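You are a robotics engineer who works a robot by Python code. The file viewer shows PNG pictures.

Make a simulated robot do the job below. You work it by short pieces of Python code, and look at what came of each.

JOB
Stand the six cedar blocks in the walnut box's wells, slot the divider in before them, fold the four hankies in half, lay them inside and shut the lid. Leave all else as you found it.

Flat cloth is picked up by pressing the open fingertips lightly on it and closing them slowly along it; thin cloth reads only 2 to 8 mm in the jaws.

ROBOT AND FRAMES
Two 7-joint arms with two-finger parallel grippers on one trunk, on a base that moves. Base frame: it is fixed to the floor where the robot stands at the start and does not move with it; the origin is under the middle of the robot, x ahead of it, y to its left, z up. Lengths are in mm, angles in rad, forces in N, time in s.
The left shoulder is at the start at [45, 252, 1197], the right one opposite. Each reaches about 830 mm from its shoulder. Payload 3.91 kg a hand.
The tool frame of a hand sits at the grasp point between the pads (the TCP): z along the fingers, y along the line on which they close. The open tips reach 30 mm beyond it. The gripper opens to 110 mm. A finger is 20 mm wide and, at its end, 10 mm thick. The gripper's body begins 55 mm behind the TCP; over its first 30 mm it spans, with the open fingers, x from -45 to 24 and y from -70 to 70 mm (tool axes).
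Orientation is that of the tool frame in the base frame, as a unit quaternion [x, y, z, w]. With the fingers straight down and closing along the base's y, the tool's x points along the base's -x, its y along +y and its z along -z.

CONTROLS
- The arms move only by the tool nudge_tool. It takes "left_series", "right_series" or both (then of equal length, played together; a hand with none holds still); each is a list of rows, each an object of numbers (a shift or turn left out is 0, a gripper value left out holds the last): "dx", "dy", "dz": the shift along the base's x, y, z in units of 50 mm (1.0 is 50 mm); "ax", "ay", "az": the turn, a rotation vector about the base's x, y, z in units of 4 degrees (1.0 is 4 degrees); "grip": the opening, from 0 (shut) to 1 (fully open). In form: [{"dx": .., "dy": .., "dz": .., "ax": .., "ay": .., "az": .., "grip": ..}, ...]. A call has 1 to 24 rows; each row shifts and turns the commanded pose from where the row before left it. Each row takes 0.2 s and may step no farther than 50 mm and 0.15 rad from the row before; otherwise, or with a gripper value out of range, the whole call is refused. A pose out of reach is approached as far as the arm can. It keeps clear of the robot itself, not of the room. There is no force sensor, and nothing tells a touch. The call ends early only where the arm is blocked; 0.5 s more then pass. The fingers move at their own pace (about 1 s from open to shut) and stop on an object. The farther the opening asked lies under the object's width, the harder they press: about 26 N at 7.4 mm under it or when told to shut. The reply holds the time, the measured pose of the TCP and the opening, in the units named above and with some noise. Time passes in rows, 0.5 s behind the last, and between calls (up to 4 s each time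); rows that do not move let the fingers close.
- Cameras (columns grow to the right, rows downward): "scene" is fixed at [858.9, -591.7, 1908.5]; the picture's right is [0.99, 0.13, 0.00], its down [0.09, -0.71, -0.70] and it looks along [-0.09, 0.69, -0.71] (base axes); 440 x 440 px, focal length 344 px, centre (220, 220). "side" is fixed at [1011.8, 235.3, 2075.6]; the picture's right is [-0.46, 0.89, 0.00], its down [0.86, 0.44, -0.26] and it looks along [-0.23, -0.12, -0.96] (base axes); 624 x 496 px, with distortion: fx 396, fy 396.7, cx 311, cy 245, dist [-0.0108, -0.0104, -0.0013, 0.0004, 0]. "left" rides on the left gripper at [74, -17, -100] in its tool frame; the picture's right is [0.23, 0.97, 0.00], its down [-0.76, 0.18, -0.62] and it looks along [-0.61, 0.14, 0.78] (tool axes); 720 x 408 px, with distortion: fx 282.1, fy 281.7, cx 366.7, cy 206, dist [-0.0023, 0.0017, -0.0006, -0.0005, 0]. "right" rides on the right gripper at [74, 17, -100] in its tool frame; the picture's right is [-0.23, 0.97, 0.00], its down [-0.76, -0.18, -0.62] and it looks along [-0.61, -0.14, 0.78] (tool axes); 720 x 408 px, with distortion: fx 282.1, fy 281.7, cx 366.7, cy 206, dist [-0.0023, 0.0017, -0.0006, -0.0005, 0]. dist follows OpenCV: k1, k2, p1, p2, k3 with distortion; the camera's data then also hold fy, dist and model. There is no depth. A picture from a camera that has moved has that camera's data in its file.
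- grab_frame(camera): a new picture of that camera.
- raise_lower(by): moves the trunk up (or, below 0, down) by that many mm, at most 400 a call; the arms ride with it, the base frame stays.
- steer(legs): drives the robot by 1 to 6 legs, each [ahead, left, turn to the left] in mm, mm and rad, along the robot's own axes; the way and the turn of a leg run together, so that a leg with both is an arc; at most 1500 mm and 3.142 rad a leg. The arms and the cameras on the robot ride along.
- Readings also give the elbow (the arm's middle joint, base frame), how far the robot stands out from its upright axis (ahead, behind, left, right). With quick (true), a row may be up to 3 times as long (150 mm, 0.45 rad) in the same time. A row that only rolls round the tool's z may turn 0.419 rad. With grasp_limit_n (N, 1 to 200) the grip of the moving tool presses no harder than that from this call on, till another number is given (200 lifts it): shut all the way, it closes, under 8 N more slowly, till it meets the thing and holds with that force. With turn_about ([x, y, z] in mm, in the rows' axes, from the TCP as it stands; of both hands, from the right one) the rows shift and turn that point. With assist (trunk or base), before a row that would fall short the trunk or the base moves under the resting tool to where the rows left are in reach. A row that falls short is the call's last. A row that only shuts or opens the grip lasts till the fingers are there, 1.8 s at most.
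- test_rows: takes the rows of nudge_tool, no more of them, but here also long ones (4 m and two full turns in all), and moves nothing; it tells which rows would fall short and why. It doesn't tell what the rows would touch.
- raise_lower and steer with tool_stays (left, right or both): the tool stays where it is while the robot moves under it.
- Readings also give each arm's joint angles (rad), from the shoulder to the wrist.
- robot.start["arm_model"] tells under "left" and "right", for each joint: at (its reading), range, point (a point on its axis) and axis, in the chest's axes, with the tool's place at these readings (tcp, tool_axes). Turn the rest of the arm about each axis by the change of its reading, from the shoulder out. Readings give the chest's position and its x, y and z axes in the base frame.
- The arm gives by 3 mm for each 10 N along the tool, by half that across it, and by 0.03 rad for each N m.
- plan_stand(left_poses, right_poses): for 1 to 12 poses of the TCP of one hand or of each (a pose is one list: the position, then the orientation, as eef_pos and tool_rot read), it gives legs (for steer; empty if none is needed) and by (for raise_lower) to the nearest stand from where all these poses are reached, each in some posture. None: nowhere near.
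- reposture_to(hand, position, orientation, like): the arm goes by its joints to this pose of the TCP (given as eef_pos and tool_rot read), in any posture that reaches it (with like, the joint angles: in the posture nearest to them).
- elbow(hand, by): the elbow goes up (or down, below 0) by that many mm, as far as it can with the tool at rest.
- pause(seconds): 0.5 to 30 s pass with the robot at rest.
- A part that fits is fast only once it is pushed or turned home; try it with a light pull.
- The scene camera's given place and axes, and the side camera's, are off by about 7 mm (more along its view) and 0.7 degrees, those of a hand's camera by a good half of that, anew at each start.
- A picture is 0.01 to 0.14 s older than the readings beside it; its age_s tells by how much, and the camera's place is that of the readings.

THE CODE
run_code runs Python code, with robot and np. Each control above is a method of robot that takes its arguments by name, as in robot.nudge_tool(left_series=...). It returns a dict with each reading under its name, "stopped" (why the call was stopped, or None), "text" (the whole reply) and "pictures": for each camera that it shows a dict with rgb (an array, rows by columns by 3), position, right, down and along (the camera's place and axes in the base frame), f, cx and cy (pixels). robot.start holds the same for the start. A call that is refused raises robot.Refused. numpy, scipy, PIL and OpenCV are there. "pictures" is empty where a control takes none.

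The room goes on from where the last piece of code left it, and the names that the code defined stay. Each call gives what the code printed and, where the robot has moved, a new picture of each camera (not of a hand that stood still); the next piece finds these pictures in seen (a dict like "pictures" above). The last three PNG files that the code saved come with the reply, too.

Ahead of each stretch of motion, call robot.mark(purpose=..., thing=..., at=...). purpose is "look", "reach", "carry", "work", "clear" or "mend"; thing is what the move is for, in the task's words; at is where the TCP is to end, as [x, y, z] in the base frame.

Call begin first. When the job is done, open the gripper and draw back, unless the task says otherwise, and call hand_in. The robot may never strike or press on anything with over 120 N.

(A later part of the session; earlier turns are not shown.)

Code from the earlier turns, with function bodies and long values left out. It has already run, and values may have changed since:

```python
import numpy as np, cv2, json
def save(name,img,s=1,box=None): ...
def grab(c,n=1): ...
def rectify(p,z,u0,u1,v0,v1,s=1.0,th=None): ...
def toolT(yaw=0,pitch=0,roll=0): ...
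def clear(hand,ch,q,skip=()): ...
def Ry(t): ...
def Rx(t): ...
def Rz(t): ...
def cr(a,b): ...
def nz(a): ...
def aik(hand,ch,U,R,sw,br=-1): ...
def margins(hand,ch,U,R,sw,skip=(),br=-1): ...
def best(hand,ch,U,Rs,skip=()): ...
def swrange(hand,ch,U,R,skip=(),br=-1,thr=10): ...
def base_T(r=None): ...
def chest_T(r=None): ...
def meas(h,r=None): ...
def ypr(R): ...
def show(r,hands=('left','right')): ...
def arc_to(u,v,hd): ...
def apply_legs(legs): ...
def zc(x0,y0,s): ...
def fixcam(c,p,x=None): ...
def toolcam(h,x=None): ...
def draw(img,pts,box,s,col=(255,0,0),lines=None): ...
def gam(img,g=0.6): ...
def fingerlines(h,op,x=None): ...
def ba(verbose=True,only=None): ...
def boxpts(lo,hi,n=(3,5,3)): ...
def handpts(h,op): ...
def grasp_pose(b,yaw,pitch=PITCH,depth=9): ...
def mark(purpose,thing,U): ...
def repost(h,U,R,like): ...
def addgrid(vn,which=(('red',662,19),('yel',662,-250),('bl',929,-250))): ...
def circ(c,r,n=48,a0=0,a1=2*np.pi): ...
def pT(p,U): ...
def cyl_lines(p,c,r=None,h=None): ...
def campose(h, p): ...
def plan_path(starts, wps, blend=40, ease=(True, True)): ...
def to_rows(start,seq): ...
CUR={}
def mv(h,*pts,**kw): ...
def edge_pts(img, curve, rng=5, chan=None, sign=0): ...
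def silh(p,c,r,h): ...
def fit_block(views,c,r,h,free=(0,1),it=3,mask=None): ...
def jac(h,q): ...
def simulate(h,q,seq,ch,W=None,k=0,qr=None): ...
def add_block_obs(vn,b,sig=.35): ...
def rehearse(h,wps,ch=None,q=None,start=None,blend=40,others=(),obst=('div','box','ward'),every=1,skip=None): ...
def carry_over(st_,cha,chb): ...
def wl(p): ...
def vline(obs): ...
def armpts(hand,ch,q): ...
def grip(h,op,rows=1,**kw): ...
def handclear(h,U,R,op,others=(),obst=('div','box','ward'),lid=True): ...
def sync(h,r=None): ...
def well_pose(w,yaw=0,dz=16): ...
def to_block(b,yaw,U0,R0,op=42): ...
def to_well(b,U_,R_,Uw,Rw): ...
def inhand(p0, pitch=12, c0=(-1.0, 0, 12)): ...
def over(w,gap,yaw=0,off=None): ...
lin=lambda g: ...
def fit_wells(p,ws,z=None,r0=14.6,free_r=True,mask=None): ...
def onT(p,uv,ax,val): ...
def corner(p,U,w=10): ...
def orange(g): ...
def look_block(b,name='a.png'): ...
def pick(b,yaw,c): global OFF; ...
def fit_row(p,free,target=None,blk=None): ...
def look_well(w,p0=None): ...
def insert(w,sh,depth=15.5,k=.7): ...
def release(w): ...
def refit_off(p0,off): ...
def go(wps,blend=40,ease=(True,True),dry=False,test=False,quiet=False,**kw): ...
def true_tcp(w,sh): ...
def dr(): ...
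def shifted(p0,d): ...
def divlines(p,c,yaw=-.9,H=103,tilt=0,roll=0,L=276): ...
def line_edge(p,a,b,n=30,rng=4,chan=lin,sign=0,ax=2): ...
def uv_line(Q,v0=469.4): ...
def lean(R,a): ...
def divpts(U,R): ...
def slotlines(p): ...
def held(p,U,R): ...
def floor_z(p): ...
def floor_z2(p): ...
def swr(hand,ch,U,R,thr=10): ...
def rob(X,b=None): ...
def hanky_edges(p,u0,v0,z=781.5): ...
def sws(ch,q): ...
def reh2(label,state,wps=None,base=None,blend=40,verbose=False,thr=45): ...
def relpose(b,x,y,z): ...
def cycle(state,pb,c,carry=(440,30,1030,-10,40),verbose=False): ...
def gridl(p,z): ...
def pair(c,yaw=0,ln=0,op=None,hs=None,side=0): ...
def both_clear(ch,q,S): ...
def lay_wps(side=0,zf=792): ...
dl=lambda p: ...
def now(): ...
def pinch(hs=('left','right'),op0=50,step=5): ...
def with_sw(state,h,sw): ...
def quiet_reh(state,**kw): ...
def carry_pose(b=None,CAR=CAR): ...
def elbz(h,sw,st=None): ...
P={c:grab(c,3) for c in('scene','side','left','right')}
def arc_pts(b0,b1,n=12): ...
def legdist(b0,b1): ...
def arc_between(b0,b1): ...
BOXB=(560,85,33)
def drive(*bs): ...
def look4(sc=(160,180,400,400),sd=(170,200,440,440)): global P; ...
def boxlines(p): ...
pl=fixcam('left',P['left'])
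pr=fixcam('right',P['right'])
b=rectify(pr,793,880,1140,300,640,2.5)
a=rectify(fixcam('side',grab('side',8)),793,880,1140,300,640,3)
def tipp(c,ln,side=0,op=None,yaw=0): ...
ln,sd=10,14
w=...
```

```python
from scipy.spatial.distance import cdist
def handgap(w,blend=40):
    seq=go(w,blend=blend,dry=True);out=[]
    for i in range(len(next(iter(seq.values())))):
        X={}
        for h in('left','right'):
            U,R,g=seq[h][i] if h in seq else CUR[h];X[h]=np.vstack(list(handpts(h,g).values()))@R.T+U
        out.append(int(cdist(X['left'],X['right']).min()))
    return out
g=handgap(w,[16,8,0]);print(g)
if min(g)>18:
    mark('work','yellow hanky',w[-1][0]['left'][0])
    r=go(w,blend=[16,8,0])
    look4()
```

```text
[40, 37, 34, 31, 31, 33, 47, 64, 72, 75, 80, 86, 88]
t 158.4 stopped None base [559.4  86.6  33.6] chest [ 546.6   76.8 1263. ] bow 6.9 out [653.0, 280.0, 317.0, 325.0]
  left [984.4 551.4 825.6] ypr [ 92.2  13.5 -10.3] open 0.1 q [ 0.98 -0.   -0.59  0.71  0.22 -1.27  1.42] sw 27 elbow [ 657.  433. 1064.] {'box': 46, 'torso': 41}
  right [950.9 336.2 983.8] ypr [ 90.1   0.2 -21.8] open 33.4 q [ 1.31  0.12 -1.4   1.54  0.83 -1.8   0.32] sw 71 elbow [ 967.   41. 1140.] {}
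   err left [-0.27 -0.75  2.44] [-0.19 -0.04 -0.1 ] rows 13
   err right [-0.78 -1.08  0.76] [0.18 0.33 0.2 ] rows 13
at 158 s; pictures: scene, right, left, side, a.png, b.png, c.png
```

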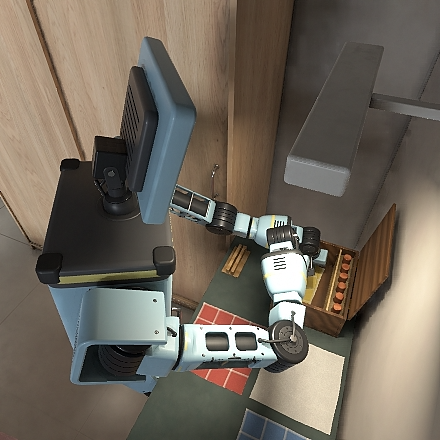

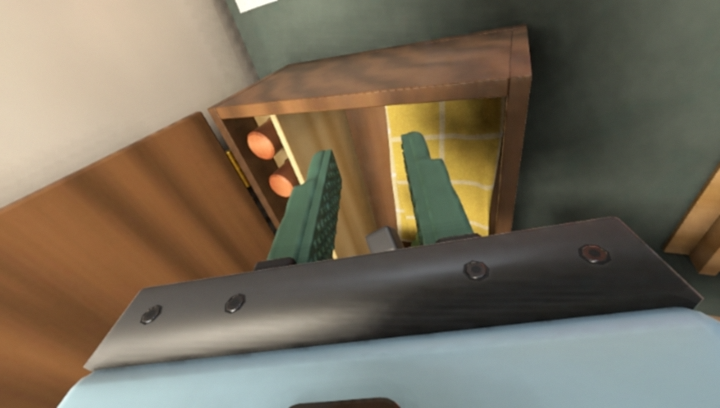

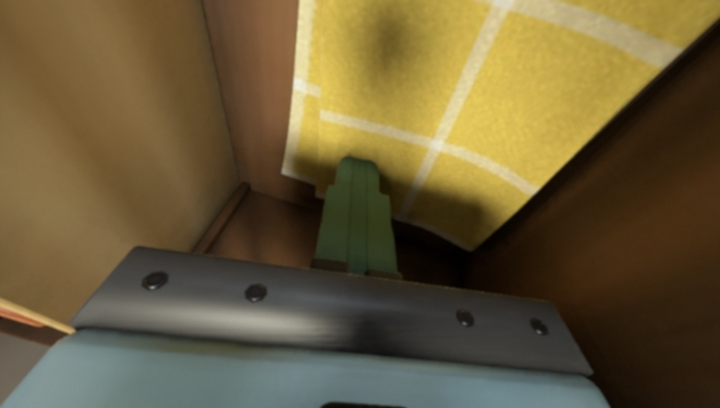

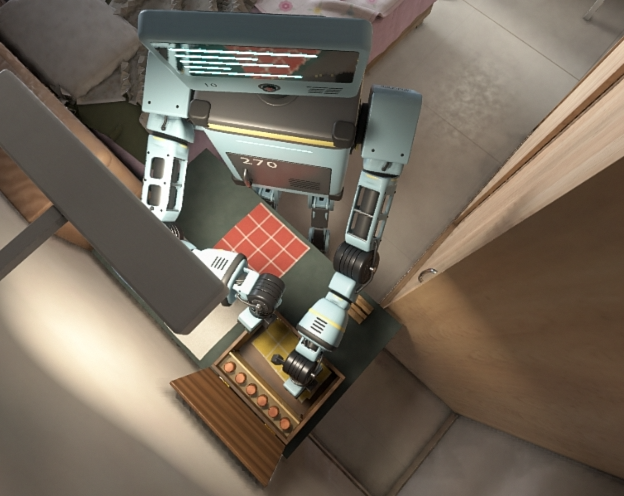

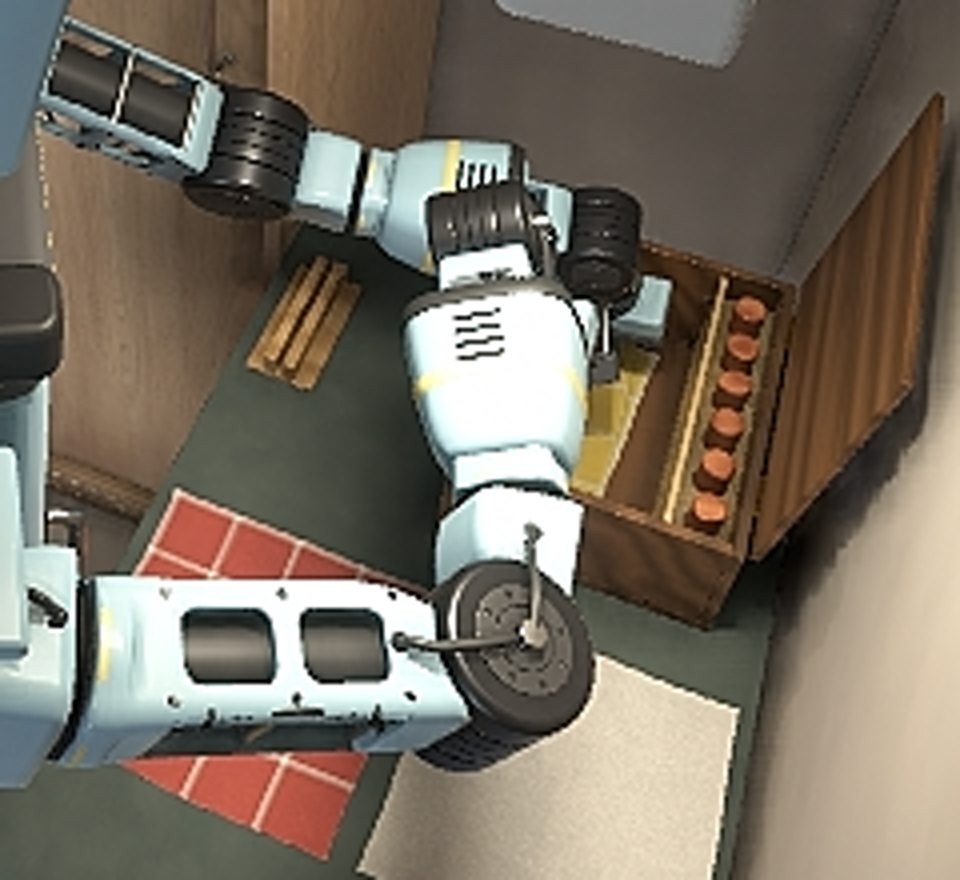

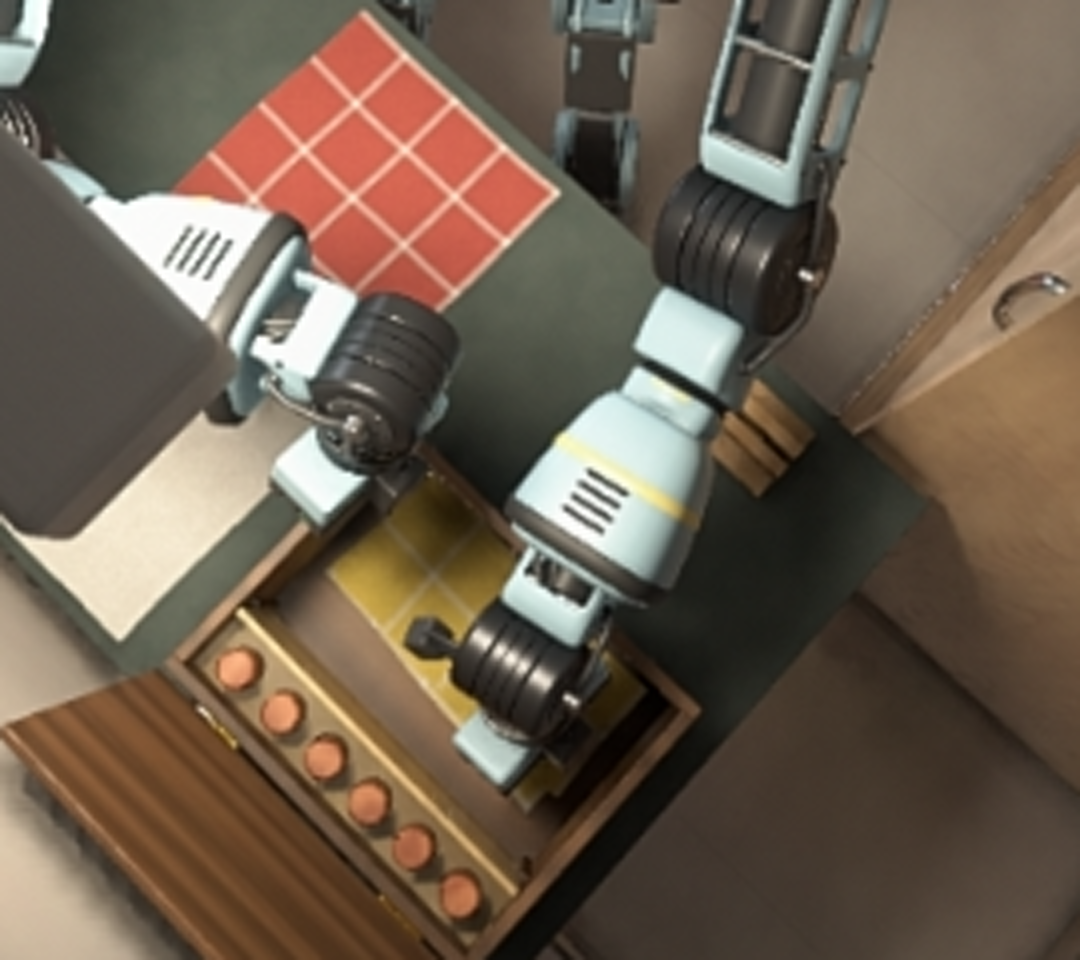

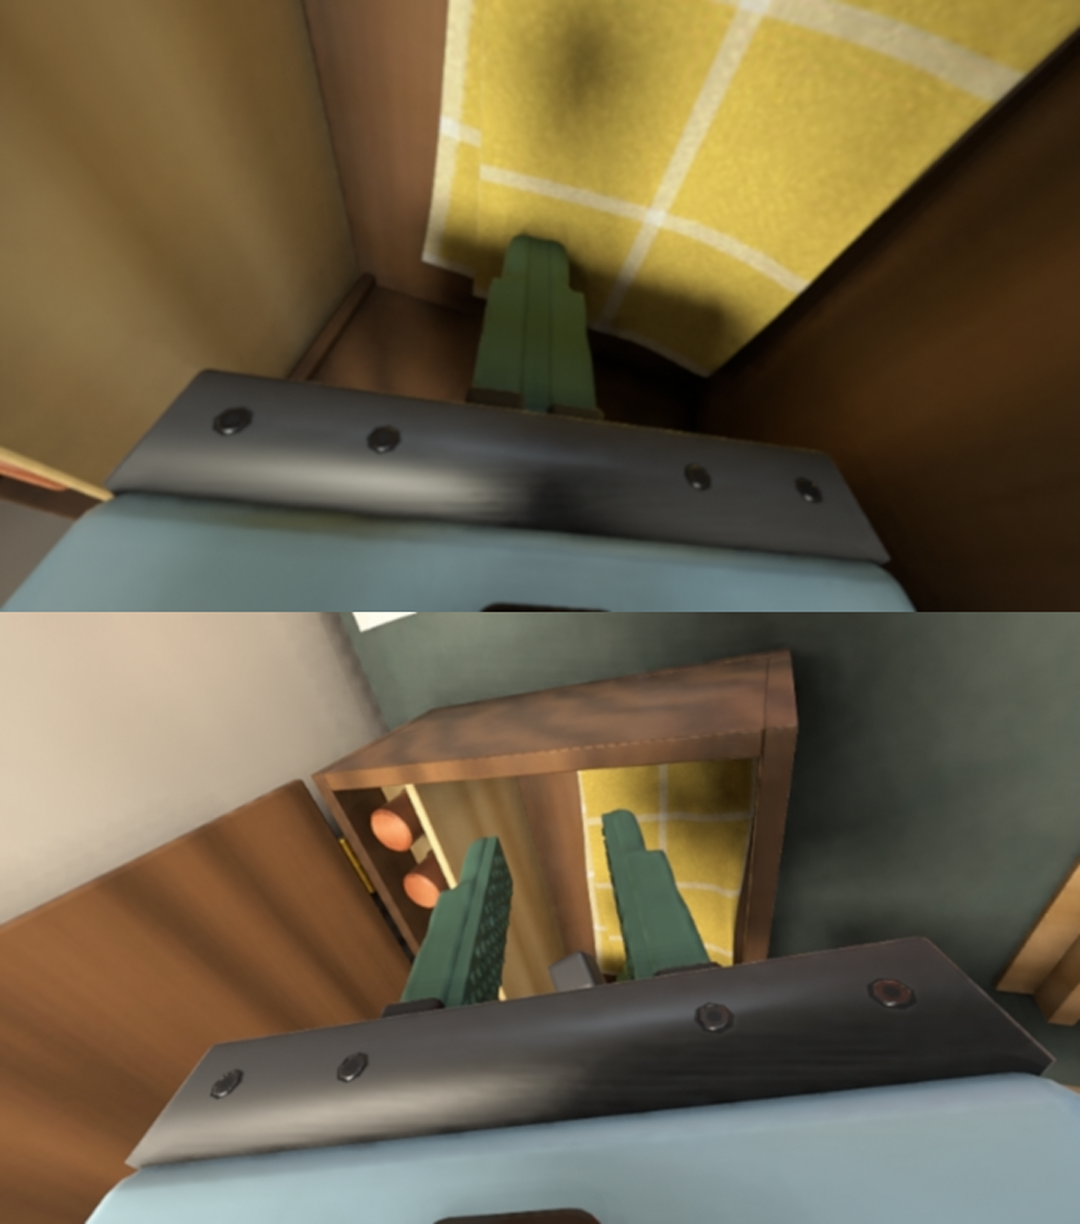

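```python
U,R,g=CUR['left']
r=mv('left',(U+[17,-7,0],R,0,4))
look4()
pl=fixcam('left',P['left'])
save('a.png',gam(rectify(pl,793,880,1100,440,640,4),.6))
```

```text
t 159.8 stopped None base [559.4  86.6  33.6] chest [ 546.3   76.8 1263. ] bow 6.9 out [664.0, 280.0, 312.0, 325.0]
  left [1003.   543.5  825.2] ypr [ 92.2  13.5 -10.3] open 0.1 q [ 1.07 -0.08 -0.59  0.5   0.22 -1.18  1.42] sw 27 elbow [ 683.  417. 1087.] {'box': 49, 'torso': 32}
   err left [ 1.33 -0.46 -1.33] [ 0.04  0.07 -0.03] rows 6
at 160 s; pictures: scene, left, side, b.png, c.png, a.png
```

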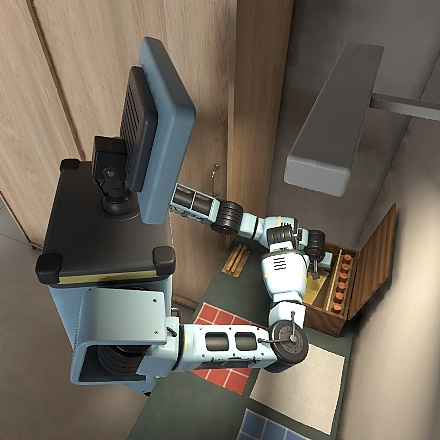

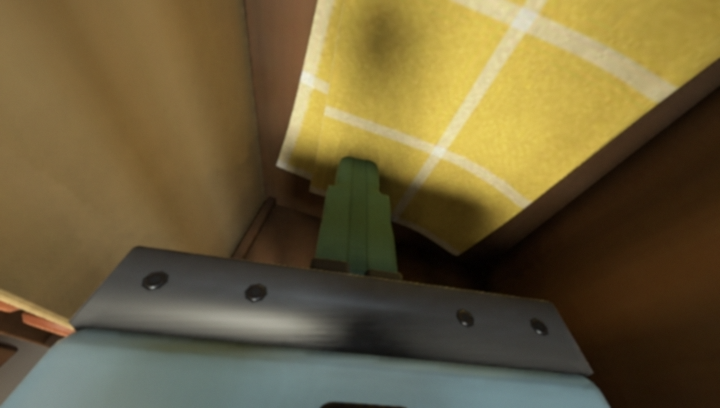

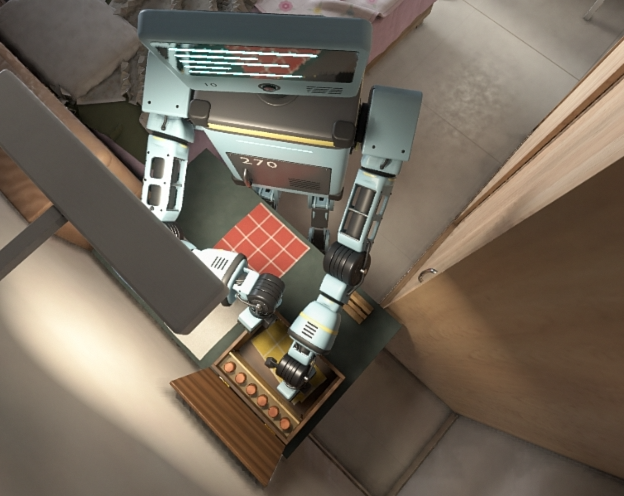

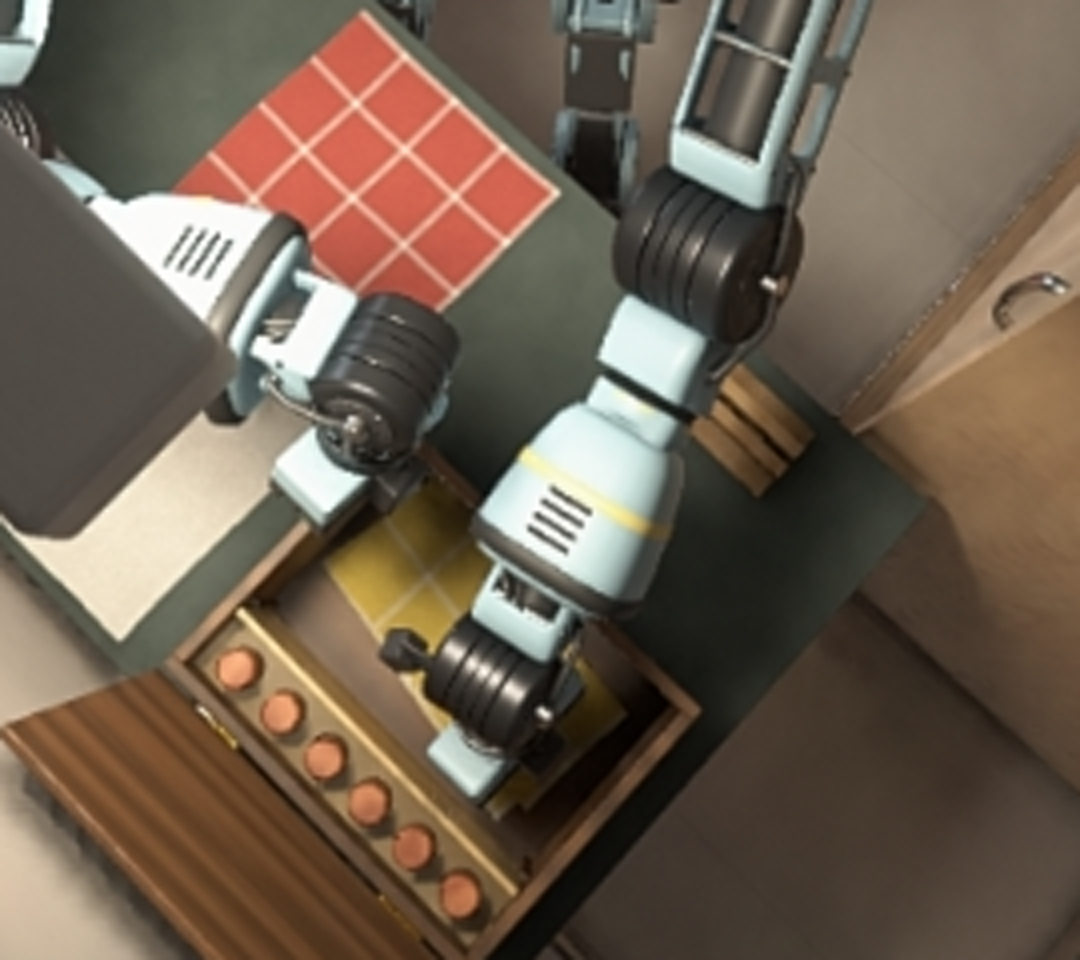

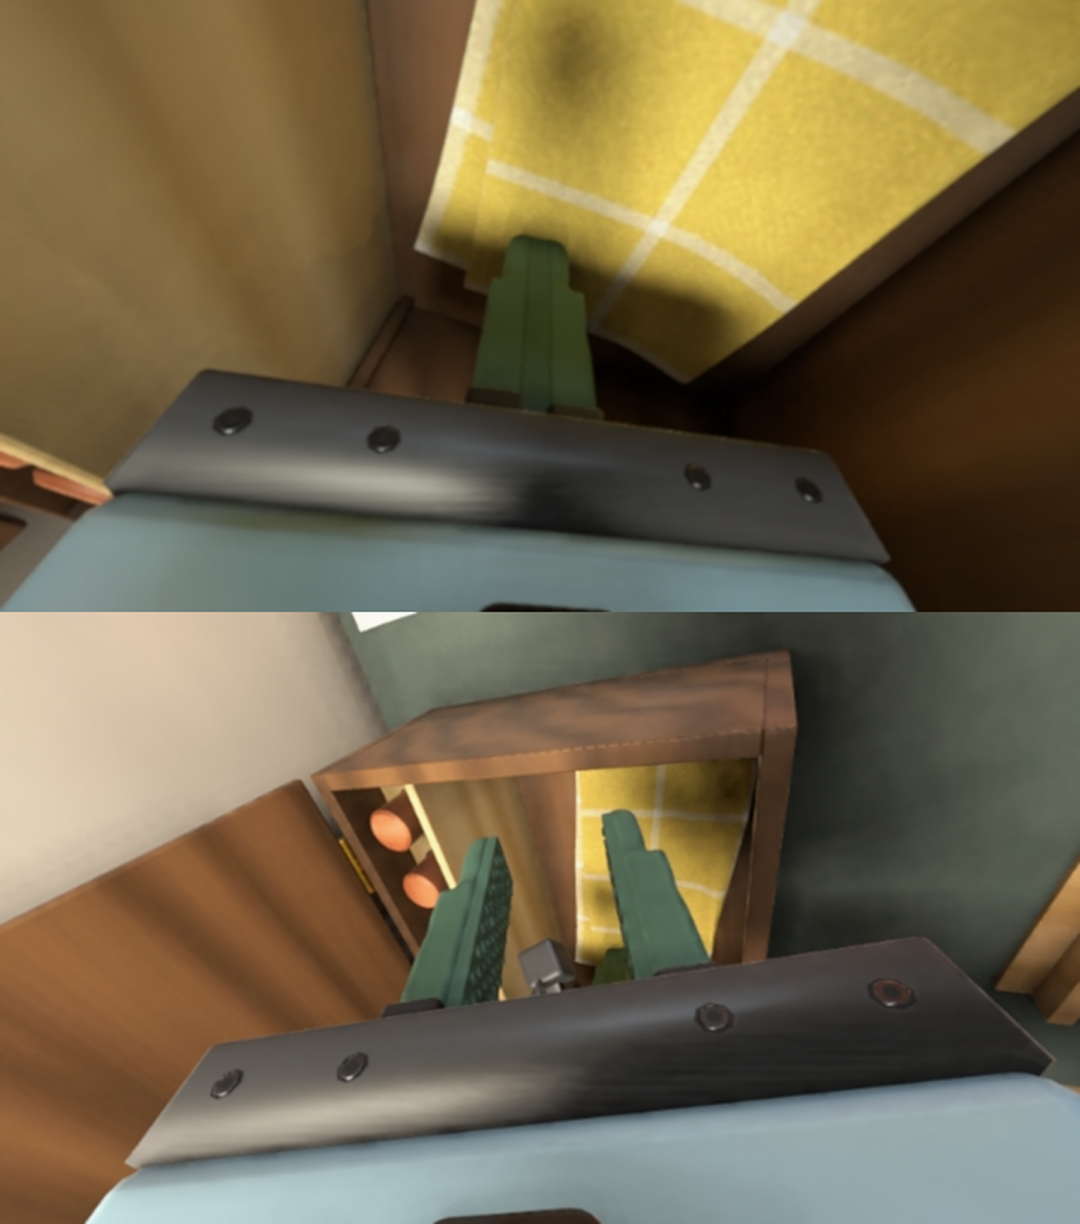

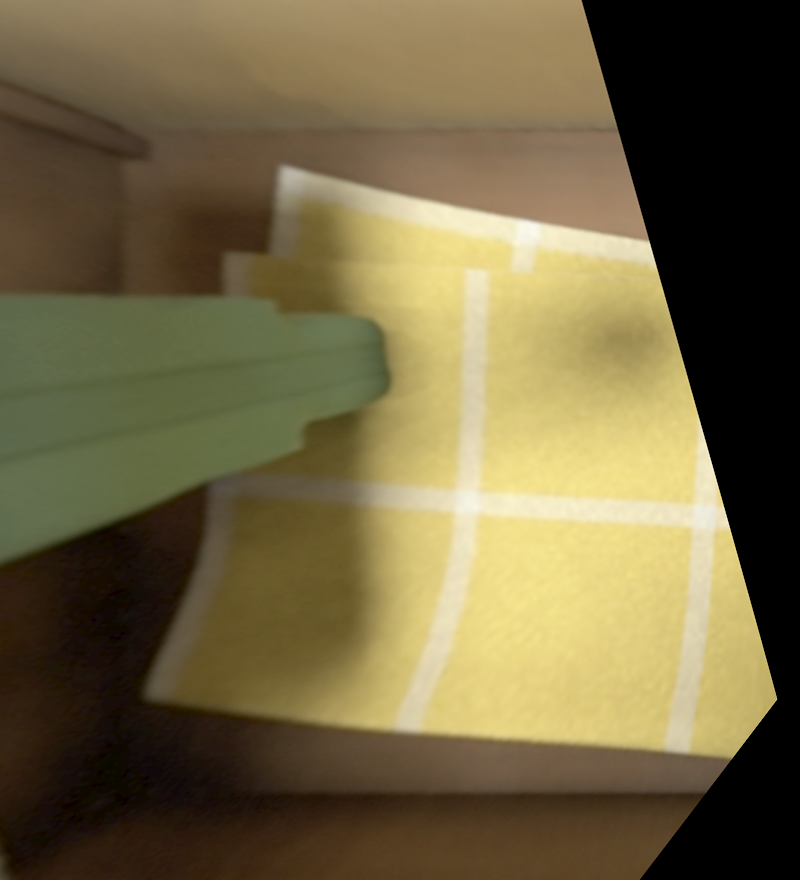

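```python
def lay_wps2(zf=796,VC=470):
    return [(pair([1030,VC,1046],0,26),32),(pair([1046,VC,zf+128],0,20),24),(pair([1044,VC,zf+116],0,18),13),(pair([970,VC,zf+43],0,4),14)]
LAYB=[40,10,6,0]
def out_pose(b,x,y,z,dyaw,ln,op):return pair(relpose(b,x,y,z),b[2]+dyaw,ln,op)
cW=np.array([1046.5,141,781.]);st=now();HS=91
for WB in((565,95,5),(570,110,3)):
  for CARW in((465,115,1040,-9,38),(480,60,1040,-9,36)):
    print(WB,CARW)
    w=[({'left':tipp([995,545,860],10,10,20),'right':tipp([965,330,958],22,0,40)},22),({'left':tipp([975,520,930],16,4,40),'right':tipp([975,315,955],22,0,50)},28),(out_pose(st[0],470,25,945,-12,22,50),32)]
    s1=reh2('out',st,wps=w)
    s2=reh2('turn',s1,base=WB)
    s3=reh2('reach',s2,wps=[(pair(cW+[0,0,60],0,4,50),32),(pair(cW,0,0,50),20)])
    s4=reh2('lift',s3,wps=[(pair(cW+[0,0,40],0,8,0),16),(pair(cW+[-8,0,135],0,22,0),24),(carry_pose(WB,CARW),34)])
    s5=reh2('drive',s4,base=BOXB)
    s6=reh2('lay',s5,wps=lay_wps2(),blend=LAYB)
```

```text
(565, 95, 5) (465, 115, 1040, -9, 38)
  out      n10 {'l': 15, 'r': 75} mid [926. 364. 973.] {'l.torso': 35, 'l.fing-floor': 11, 'r.fing-rside': 33, 'arms': 43, 'l.rail-divider': 24, 'l.rail-front': 29, 'l.j6': 32, 'l.fing-front': 21}
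  turn     n0 {'l': 15, 'r': 75} mid [1015.  164.  971.] {'l.j6': 32, 'l.fing-front': 24, 'r.head': -1, 'thigh': 36, 'l.fing-rside': 24}
  reach    n8 {'l': 12, 'r': 74} mid [1046.  141.  811.] {'l.box': 20, 'l.torso': 25, 'l.j6': 33, 'r.head': -7, 'l.motor-rside': 39}
  lift     n13 {'l': 18, 'r': 76} mid [1000.  251. 1064.] {'l.box': 21, 'l.torso': 26, 'l.j6': 31, 'l.motor-rside': 40, 'r.head': -17, 'r.j6': 40}
  drive    n0 {'l': 18, 'r': 76} mid [ 870.  427. 1064.] {'l.handle': 36, 'l.trim': 42, 'l.j6': 31, 'r.j6': 40, 'thigh': 29}
  lay      n20 {'l': 24, 'r': 61} mid [968. 470. 869.] {'l.ward': 36, 'l.handle': 23, 'l.trim': 26, 'l.j6': 34, 'r.torso': 30, 'r.j6': 40, 'r.fing-rside': 40, 'l.fing-lside': 37, 'r.fing-divider': 19, 'l.fing-divider': 19, 'l.motor-lside': 29, 'r.rail-front': 14, 'l.rail-front': 14}
(565, 95, 5) (480, 60, 1040, -9, 36)
  out      n10 {'l': 15, 'r': 75} mid [926. 364. 973.] {'l.torso': 35, 'l.fing-floor': 11, 'r.fing-rside': 33, 'arms': 43, 'l.rail-divider': 24, 'l.rail-front': 29, 'l.j6': 32, 'l.fing-front': 21}
  turn     n0 {'l': 15, 'r': 75} mid [1015.  164.  971.] {'l.j6': 32, 'l.fing-front': 24, 'r.head': -1, 'thigh': 36, 'l.fing-rside': 24}
  reach    n8 {'l': 12, 'r': 74} mid [1046.  141.  811.] {'l.box': 20, 'l.torso': 25, 'l.j6': 33, 'r.head': -7, 'l.motor-rside': 39}
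  lift     n12 {'l': 16, 'r': 76} mid [1020.  198. 1064.] {'l.box': 21, 'l.torso': 26, 'l.j6': 24, 'l.motor-rside': 40, 'r.head': -18}
  drive    n0 {'l': 16, 'r': 76} mid [ 914.  390. 1064.] {'l.j6': 24, 'thigh': 29}
  lay      n19 {'l': 23, 'r': 62} mid [968. 470. 869.] {'l.handle': 39, 'l.trim': 36, 'l.j6': 29, 'r.torso': 31, 'r.fing-rside': 40, 'l.fing-lside': 37, 'r.fing-divider': 19, 'l.fing-divider': 19, 'l.motor-lside': 29, 'r.rail-front': 14, 'l.rail-front': 14}
(570, 110, 3) (465, 115, 1040, -9, 38)
  out      n10 {'l': 15, 'r': 75} mid [926. 364. 973.] {'l.torso': 35, 'l.fing-floor': 11, 'r.fing-rside': 33, 'arms': 43, 'l.rail-divider': 24, 'l.rail-front': 29, 'l.j6': 32, 'l.fing-front': 21}
  turn     n0 {'l': 15, 'r': 75} mid [1023.  163.  971.] {'l.j6': 32, 'l.fing-front': 24, 'r.head': 3, 'thigh': 37, 'l.fing-rside': 24}
  reach    n8 {'l': 11, 'r': 75} mid [1046.  141.  811.] {'l.box': 14, 'l.torso': 26, 'l.j6': 32, 'r.head': 0, 'l.motor-rside': 39}
  lift     n13 {'l': 18, 'r': 75} mid [1010.  251. 1064.] {'l.box': 15, 'l.torso': 27, 'l.j6': 31, 'l.motor-rside': 40, 'r.head': -11, 'r.j6': 39}
  drive    n0 {'l': 18, 'r': 75} mid [ 870.  427. 1064.] {'l.handle': 36, 'l.trim': 42, 'l.j6': 31, 'r.j6': 39, 'thigh': 29}
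  lay      n20 {'l': 24, 'r': 61} mid [968. 470. 869.] {'l.ward': 36, 'l.handle': 23, 'l.trim': 26, 'l.j6': 34, 'r.torso': 30, 'r.j6': 40, 'r.fing-rside': 40, 'l.fing-lside': 37, 'r.fing-divider': 19, 'l.fing-divider': 19, 'l.motor-lside': 29, 'r.rail-front': 14, 'l.rail-front': 14}
(570, 110, 3) (480, 60, 1040, -9, 36)
  out      n10 {'l': 15, 'r': 75} mid [926. 364. 973.] {'l.torso': 35, 'l.fing-floor': 11, 'r.fing-rside': 33, 'arms': 43, 'l.rail-divider': 24, 'l.rail-front': 29, 'l.j6': 32, 'l.fing-front': 21}
  turn     n0 {'l': 15, 'r': 75} mid [1023.  163.  971.] {'l.j6': 32, 'l.fing-front': 24, 'r.head': 3, 'thigh': 37, 'l.fing-rside': 24}
  reach    n8 {'l': 11, 'r': 75} mid [1046.  141.  811.] {'l.box': 14, 'l.torso': 26, 'l.j6': 32, 'r.head': 0, 'l.motor-rside': 39}
  lift     n12 {'l': 17, 'r': 76} mid [1029.  197. 1064.] {'l.box': 15, 'l.torso': 27, 'l.j6': 24, 'l.motor-rside': 40, 'r.head': -12}
  drive    n0 {'l': 17, 'r': 76} mid [ 914.  390. 1064.] {'l.j6': 24, 'thigh': 29}
  lay      n19 {'l': 23, 'r': 62} mid [968. 470. 869.] {'l.handle': 39, 'l.trim': 36, 'l.j6': 29, 'r.torso': 30, 'r.fing-rside': 40, 'l.fing-lside': 37, 'r.fing-divider': 19, 'l.fing-divider': 19, 'l.motor-lside': 29, 'r.rail-front': 14, 'l.rail-front': 14}
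at 160 s; pictures: none, as the robot has not moved
```

```python
def brief(t,keys=('head','box','torso','ward','handle','trim','ERR','j6','thigh','leg','arms','lid','wall')):
    import re,ast
    i=t.rfind('{');d=ast.literal_eval(t[i:]);return t[:i]+str({k:v for k,v in d.items() if v<32 and any(x in k for x in keys)})
for WB in((570,140,5),(565,150,8),(570,130,10),(560,140,2)):
  for CARW in((490,70,1040,-9,34),):
    print(WB,CARW)
    w=[({'left':tipp([995,545,860],10,10,20),'right':tipp([965,330,958],22,0,40)},22),({'left':tipp([975,520,930],16,4,40),'right':tipp([975,315,955],22,0,50)},28),(out_pose(st[0],485,25,950,-12,22,50),32)]
    s1,t=quiet_reh(st,wps=w);print('  out',brief(t))
    s2,t=quiet_reh(s1,base=WB);print('  turn',brief(t))
    s3,t=quiet_reh(s2,wps=[(pair(cW+[0,0,60],0,4,50),32),(pair(cW,0,0,50),20)]);print('  reach',brief(t))
    s4,t=quiet_reh(s3,wps=[(pair(cW+[0,0,40],0,8,0),16),(pair(cW+[-3,0,135],0,22,0),24),(carry_pose(WB,CARW),34)]);print('  lift',brief(t))
    s5,t=quiet_reh(s4,base=BOXB);print('  drive',brief(t))
    s6,t=quiet_reh(s5,wps=lay_wps2(),blend=LAYB);print('  lay',brief(t))
```

```text
(570, 140, 5) (490, 70, 1040, -9, 34)
  out n10 {'l': 16, 'r': 75} mid [939. 372. 978.] {}
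  turn n0 {'l': 16, 'r': 75} mid [1035.  210.  976.] {}
  reach n8 {'l': 10, 'r': 77} mid [1046.  141.  811.] {'l.box': 19, 'l.torso': 13, 'r.head': 10}
  lift n13 {'l': 16, 'r': 75} mid [1035.  254. 1065.] {'l.box': 20, 'l.torso': 14, 'r.head': -8, 'l.j6': 21}
  drive n0 {'l': 16, 'r': 75} mid [ 917.  404. 1065.] {'l.j6': 21, 'thigh': 29}
  lay n19 {'l': 23, 'r': 62} mid [968. 470. 869.] {'l.j6': 27, 'r.torso': 30}
(565, 150, 8) (490, 70, 1040, -9, 34)
  out n10 {'l': 16, 'r': 75} mid [939. 372. 978.] {}
  turn n0 {'l': 16, 'r': 75} mid [1026.  245.  976.] {}
  reach n9 {'l': 10, 'r': 79} mid [1046.  141.  811.] {'l.box': 30, 'l.torso': 2, 'r.head': 9}
  lift n13 {'l': 16, 'r': 75} mid [1024.  288. 1065.] {'l.box': 30, 'l.torso': 3, 'r.head': -10, 'l.j6': 21}
  drive n0 {'l': 16, 'r': 75} mid [ 917.  404. 1065.] {'l.j6': 21, 'thigh': 29}
  lay n19 {'l': 23, 'r': 62} mid [968. 470. 869.] {'l.j6': 26, 'r.torso': 30}
(570, 130, 10) (490, 70, 1040, -9, 34)
  out n10 {'l': 16, 'r': 75} mid [939. 372. 978.] {}
  turn n0 {'l': 16, 'r': 75} mid [1027.  241.  976.] {}
  reach n9 {'l': 10, 'r': 78} mid [1046.  141.  811.] {'l.box': 29, 'l.torso': 4, 'r.head': -3}
  lift n13 {'l': 16, 'r': 75} mid [1024.  284. 1065.] {'l.box': 30, 'l.torso': 5, 'r.head': -24, 'l.j6': 21}
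  drive n0 {'l': 16, 'r': 75} mid [ 917.  404. 1065.] {'l.j6': 21, 'thigh': 29}
  lay n19 {'l': 23, 'r': 62} mid [968. 470. 869.] {'l.j6': 26, 'r.torso': 30}
(560, 140, 2) (490, 70, 1040, -9, 34)
  out n10 {'l': 16, 'r': 75} mid [939. 372. 978.] {}
  turn n0 {'l': 16, 'r': 75} mid [1028.  186.  976.] {}
  reach n8 {'l': 10, 'r': 76} mid [1046.  141.  811.] {'l.box': 18, 'l.torso': 19, 'r.head': 24}
  lift n12 {'l': 17, 'r': 75} mid [1031.  229. 1065.] {'l.box': 19, 'l.torso': 20, 'r.head': 9, 'l.j6': 21}
  drive n0 {'l': 17, 'r': 75} mid [ 917.  404. 1065.] {'l.j6': 21, 'thigh': 29}
  lay n19 {'l': 23, 'r': 62} mid [968. 470. 869.] {'l.j6': 27, 'r.torso': 31}
at 160 s; pictures: none, as the robot has not moved
```

```python
for sw in(71,90,100,110):print(sw,elbz('right',sw))
for rsw in(95,105):
 for WB in((560,95,0),(555,90,-4)):
  for CARW in((480,75,1040,-9,35),):
    print(rsw,WB,CARW)
    w=[({'left':tipp([995,545,860],10,10,20),'right':tipp([965,330,958],22,0,40)},22),({'left':tipp([975,520,930],16,4,40),'right':tipp([975,315,955],22,0,50)},28),(out_pose(st[0],485,35,950,-10,22,50),32)]
    s1,t=quiet_reh(with_sw(st,'right',rsw),wps=w);print('  out',brief(t))
    s2,t=quiet_reh(s1,base=WB);print('  turn',brief(t))
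    s3,t=quiet_reh(s2,wps=[(pair(cW+[0,0,60],0,4,50),32),(pair(cW,0,0,50),20)]);print('  reach',brief(t),s3[2]['right'].round(2))
    s4,t=quiet_reh(s3,wps=[(pair(cW+[0,0,40],0,8,0),16),(pair(cW+[-3,0,135],0,22,0),24),(carry_pose(WB,CARW),34)]);print('  lift',brief(t))
    s5,t=quiet_reh(s4,base=BOXB);print('  drive',brief(t))
    s6,t=quiet_reh(s5,wps=lay_wps2(),blend=LAYB);print('  lay',brief(t),s6[2]['right'].round(2))
```

```text
71 (array([ 969.,   41., 1143.]), array([ 1.32,  0.12, -1.41,  1.54,  0.83, -1.79,  0.32]))
90 (array([ 984.,   49., 1207.]), array([ 1.54,  0.13, -1.69,  1.54,  1.08, -1.6 ,  0.46]))
100 (array([ 983.,   57., 1241.]), array([ 1.66,  0.1 , -1.83,  1.54,  1.2 , -1.48,  0.51]))
110 (array([ 977.,   66., 1274.]), array([ 1.77,  0.07, -1.97,  1.54,  1.32, -1.36,  0.55]))
95 (560, 95, 0) (480, 75, 1040, -9, 35)
  out n10 {'l': 16, 'r': 97} mid [933. 380. 978.] {}
  turn n0 {'l': 16, 'r': 97} mid [1030.  134.  976.] {}
  reach n8 {'l': 12, 'r': 94} mid [1046.  141.  811.] {'l.box': 13} [ 1.32  0.11 -1.81  1.01  1.39 -1.15 -0.58]
  lift n12 {'l': 17, 'r': 99} mid [1023.  173. 1065.] {'l.box': 14, 'l.j6': 21}
  drive n0 {'l': 17, 'r': 99} mid [ 906.  402. 1065.] {'l.j6': 21, 'thigh': 29}
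  lay n19 {'l': 23, 'r': 85} mid [968. 470. 869.] {'l.j6': 26} [ 1.35 -0.06 -1.68  0.91  1.28 -1.3   0.04]
95 (555, 90, -4) (480, 75, 1040, -9, 35)
  out n10 {'l': 16, 'r': 97} mid [933. 380. 978.] {}
  turn n0 {'l': 16, 'r': 97} mid [1026.   96.  976.] {}
  reach n8 {'l': 13, 'r': 92} mid [1046.  141.  811.] {'l.box': 8, 'l.j6': 31} [ 1.31 -0.02 -1.8   0.84  1.41 -1.16 -0.7 ]
  lift n11 {'l': 17, 'r': 100} mid [1022.  135. 1065.] {'l.box': 10, 'l.j6': 21}
  drive n0 {'l': 17, 'r': 100} mid [ 906.  402. 1065.] {'l.j6': 21, 'thigh': 29}
  lay n19 {'l': 23, 'r': 86} mid [968. 470. 869.] {'l.j6': 26} [ 1.36 -0.06 -1.68  0.91  1.28 -1.3   0.04]
105 (560, 95, 0) (480, 75, 1040, -9, 35)
  out n10 {'l': 16, 'r': 107} mid [933. 380. 978.] {}
  turn n0 {'l': 16, 'r': 107} mid [1030.  134.  976.] {}
  reach n8 {'l': 12, 'r': 102} mid [1046.  141.  811.] {'l.box': 13} [ 1.39  0.09 -1.94  1.01  1.5  -1.08 -0.57]
  lift n12 {'l': 17, 'r': 109} mid [1023.  173. 1065.] {'l.box': 14, 'l.j6': 21}
  drive n0 {'l': 17, 'r': 109} mid [ 906.  402. 1065.] {'l.j6': 21, 'thigh': 29}
  lay n19 {'l': 23, 'r': 94} mid [968. 470. 869.] {'l.j6': 26} [ 1.42 -0.07 -1.82  0.91  1.41 -1.23  0.05]
105 (555, 90, -4) (480, 75, 1040, -9, 35)
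  out n10 {'l': 16, 'r': 107} mid [933. 380. 978.] {}
  turn n0 {'l': 16, 'r': 107} mid [1026.   96.  976.] {}
  reach n8 {'l': 13, 'r': 99} mid [1046.  141.  811.] {'l.box': 8, 'l.j6': 31} [ 1.36 -0.04 -1.92  0.84  1.53 -1.1  -0.69]
  lift n11 {'l': 17, 'r': 109} mid [1022.  135. 1065.] {'l.box': 10, 'l.j6': 21}
  drive n0 {'l': 17, 'r': 109} mid [ 906.  402. 1065.] {'l.j6': 21, 'thigh': 29}
  lay n19 {'l': 23, 'r': 95} mid [968. 470. 869.] {'l.j6': 26} [ 1.42 -0.07 -1.82  0.91  1.42 -1.23  0.06]
at 160 s; pictures: none, as the robot has not moved
```

```python
WB=(560,95,2)
U,R,g=CUR['left'];tp=U+R@[0,0,30]
w=[({'left':tipp(tp+[-3,0,25],10,13,0),'right':tipp([963,335,957],22,0,36)},16),({'left':tipp([997,546,870],11,9,16),'right':tipp([966,330,958],22,0,40)},24),({'left':tipp([978,522,938],16,4,40),'right':tipp([975,315,955],22,0,50)},28),(out_pose(st[0],485,35,952,-10,22,50),32)]
reh2('out',now(),wps=w,verbose=True);print(handgap(w))
mark('clear','yellow hanky',w[-1][0]['left'][0])
r=go(w)
look4()
save('a.png',rectify(fixcam('side',grab('side',8)),793,880,1140,300,640,3))
```

```text
[1004.  544.  834.] {'l': 26, 'r': 70} {'l.torso': 33, 'l.fing-floor': 9, 'r.fing-rside': 39, 'arms': 40}
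      [1002.  544.  850.] {'l': 26, 'r': 70} {'l.torso': 37, 'l.rail-divider': 17, 'r.fing-rside': 40}
      [998. 543. 869.] {'l': 25, 'r': 70} {'l.torso': 42, 'l.rail-front': 32, 'r.fing-rside': 40}
      [993. 541. 892.] {'l': 25, 'r': 70} {'l.rail-front': 35, 'r.fing-rside': 40}
      [986. 536. 915.] {'l': 24, 'r': 70} {'r.fing-rside': 39}
      [978. 528. 939.] {'l': 23, 'r': 71} {'r.fing-rside': 37}
      [965. 517. 960.] {'l': 22, 'r': 71} {'r.fing-rside': 36}
      [945. 501. 971.] {'l': 20, 'r': 72} {'l.fing-front': 34, 'r.fing-rside': 34}
      [926. 486. 975.] {'l': 18, 'r': 73} {'l.fing-front': 29, 'r.fing-rside': 35}
      [907. 471. 978.] {'l': 17, 'r': 74} {'l.j6': 36, 'l.fing-front': 31, 'r.fing-rside': 36}
      [897. 463. 980.] {'l': 16, 'r': 75} {'l.j6': 31, 'l.fing-front': 34, 'r.fing-rside': 38}
  out      n11 {'l': 16, 'r': 75} mid [933. 380. 980.] {'l.torso': 33, 'l.fing-floor': 9, 'r.fing-rside': 34, 'arms': 40, 'l.rail-divider': 17, 'l.rail-front': 32, 'l.j6': 31, 'l.fing-front': 29}
[82, 79, 81, 71, 57, 54, 52, 46, 42, 40, 41]
t 162.9 stopped None base [559.4  86.6  33.6] chest [ 547.    77.2 1262.7] bow 7.0 out [530.0, 280.0, 333.0, 395.0]
  left [893.3 463.8 978. ] ypr [113.8   0.3 -22.4] open 49.8 q [ 0.64  0.09 -0.42  1.83  0.2  -1.88  1.89] sw 16 elbow [569. 417. 984.] {}
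  right [969.2 296.3 978.9] ypr [113.7  -0.3 -22.3] open 49.5 q [ 1.33  0.34 -1.46  1.78  0.84 -1.62 -0.02] sw 76 elbow [1002.  -22. 1146.] {}
   err left [-1.83  1.14 -0.64] [ 0.37 -0.19  0.13] rows 11
   err right [-1.17  0.19 -0.81] [ 0.09 -0.34  0.12] rows 11
at 163 s; pictures: scene, right, left, side, b.png, c.png, a.png
```

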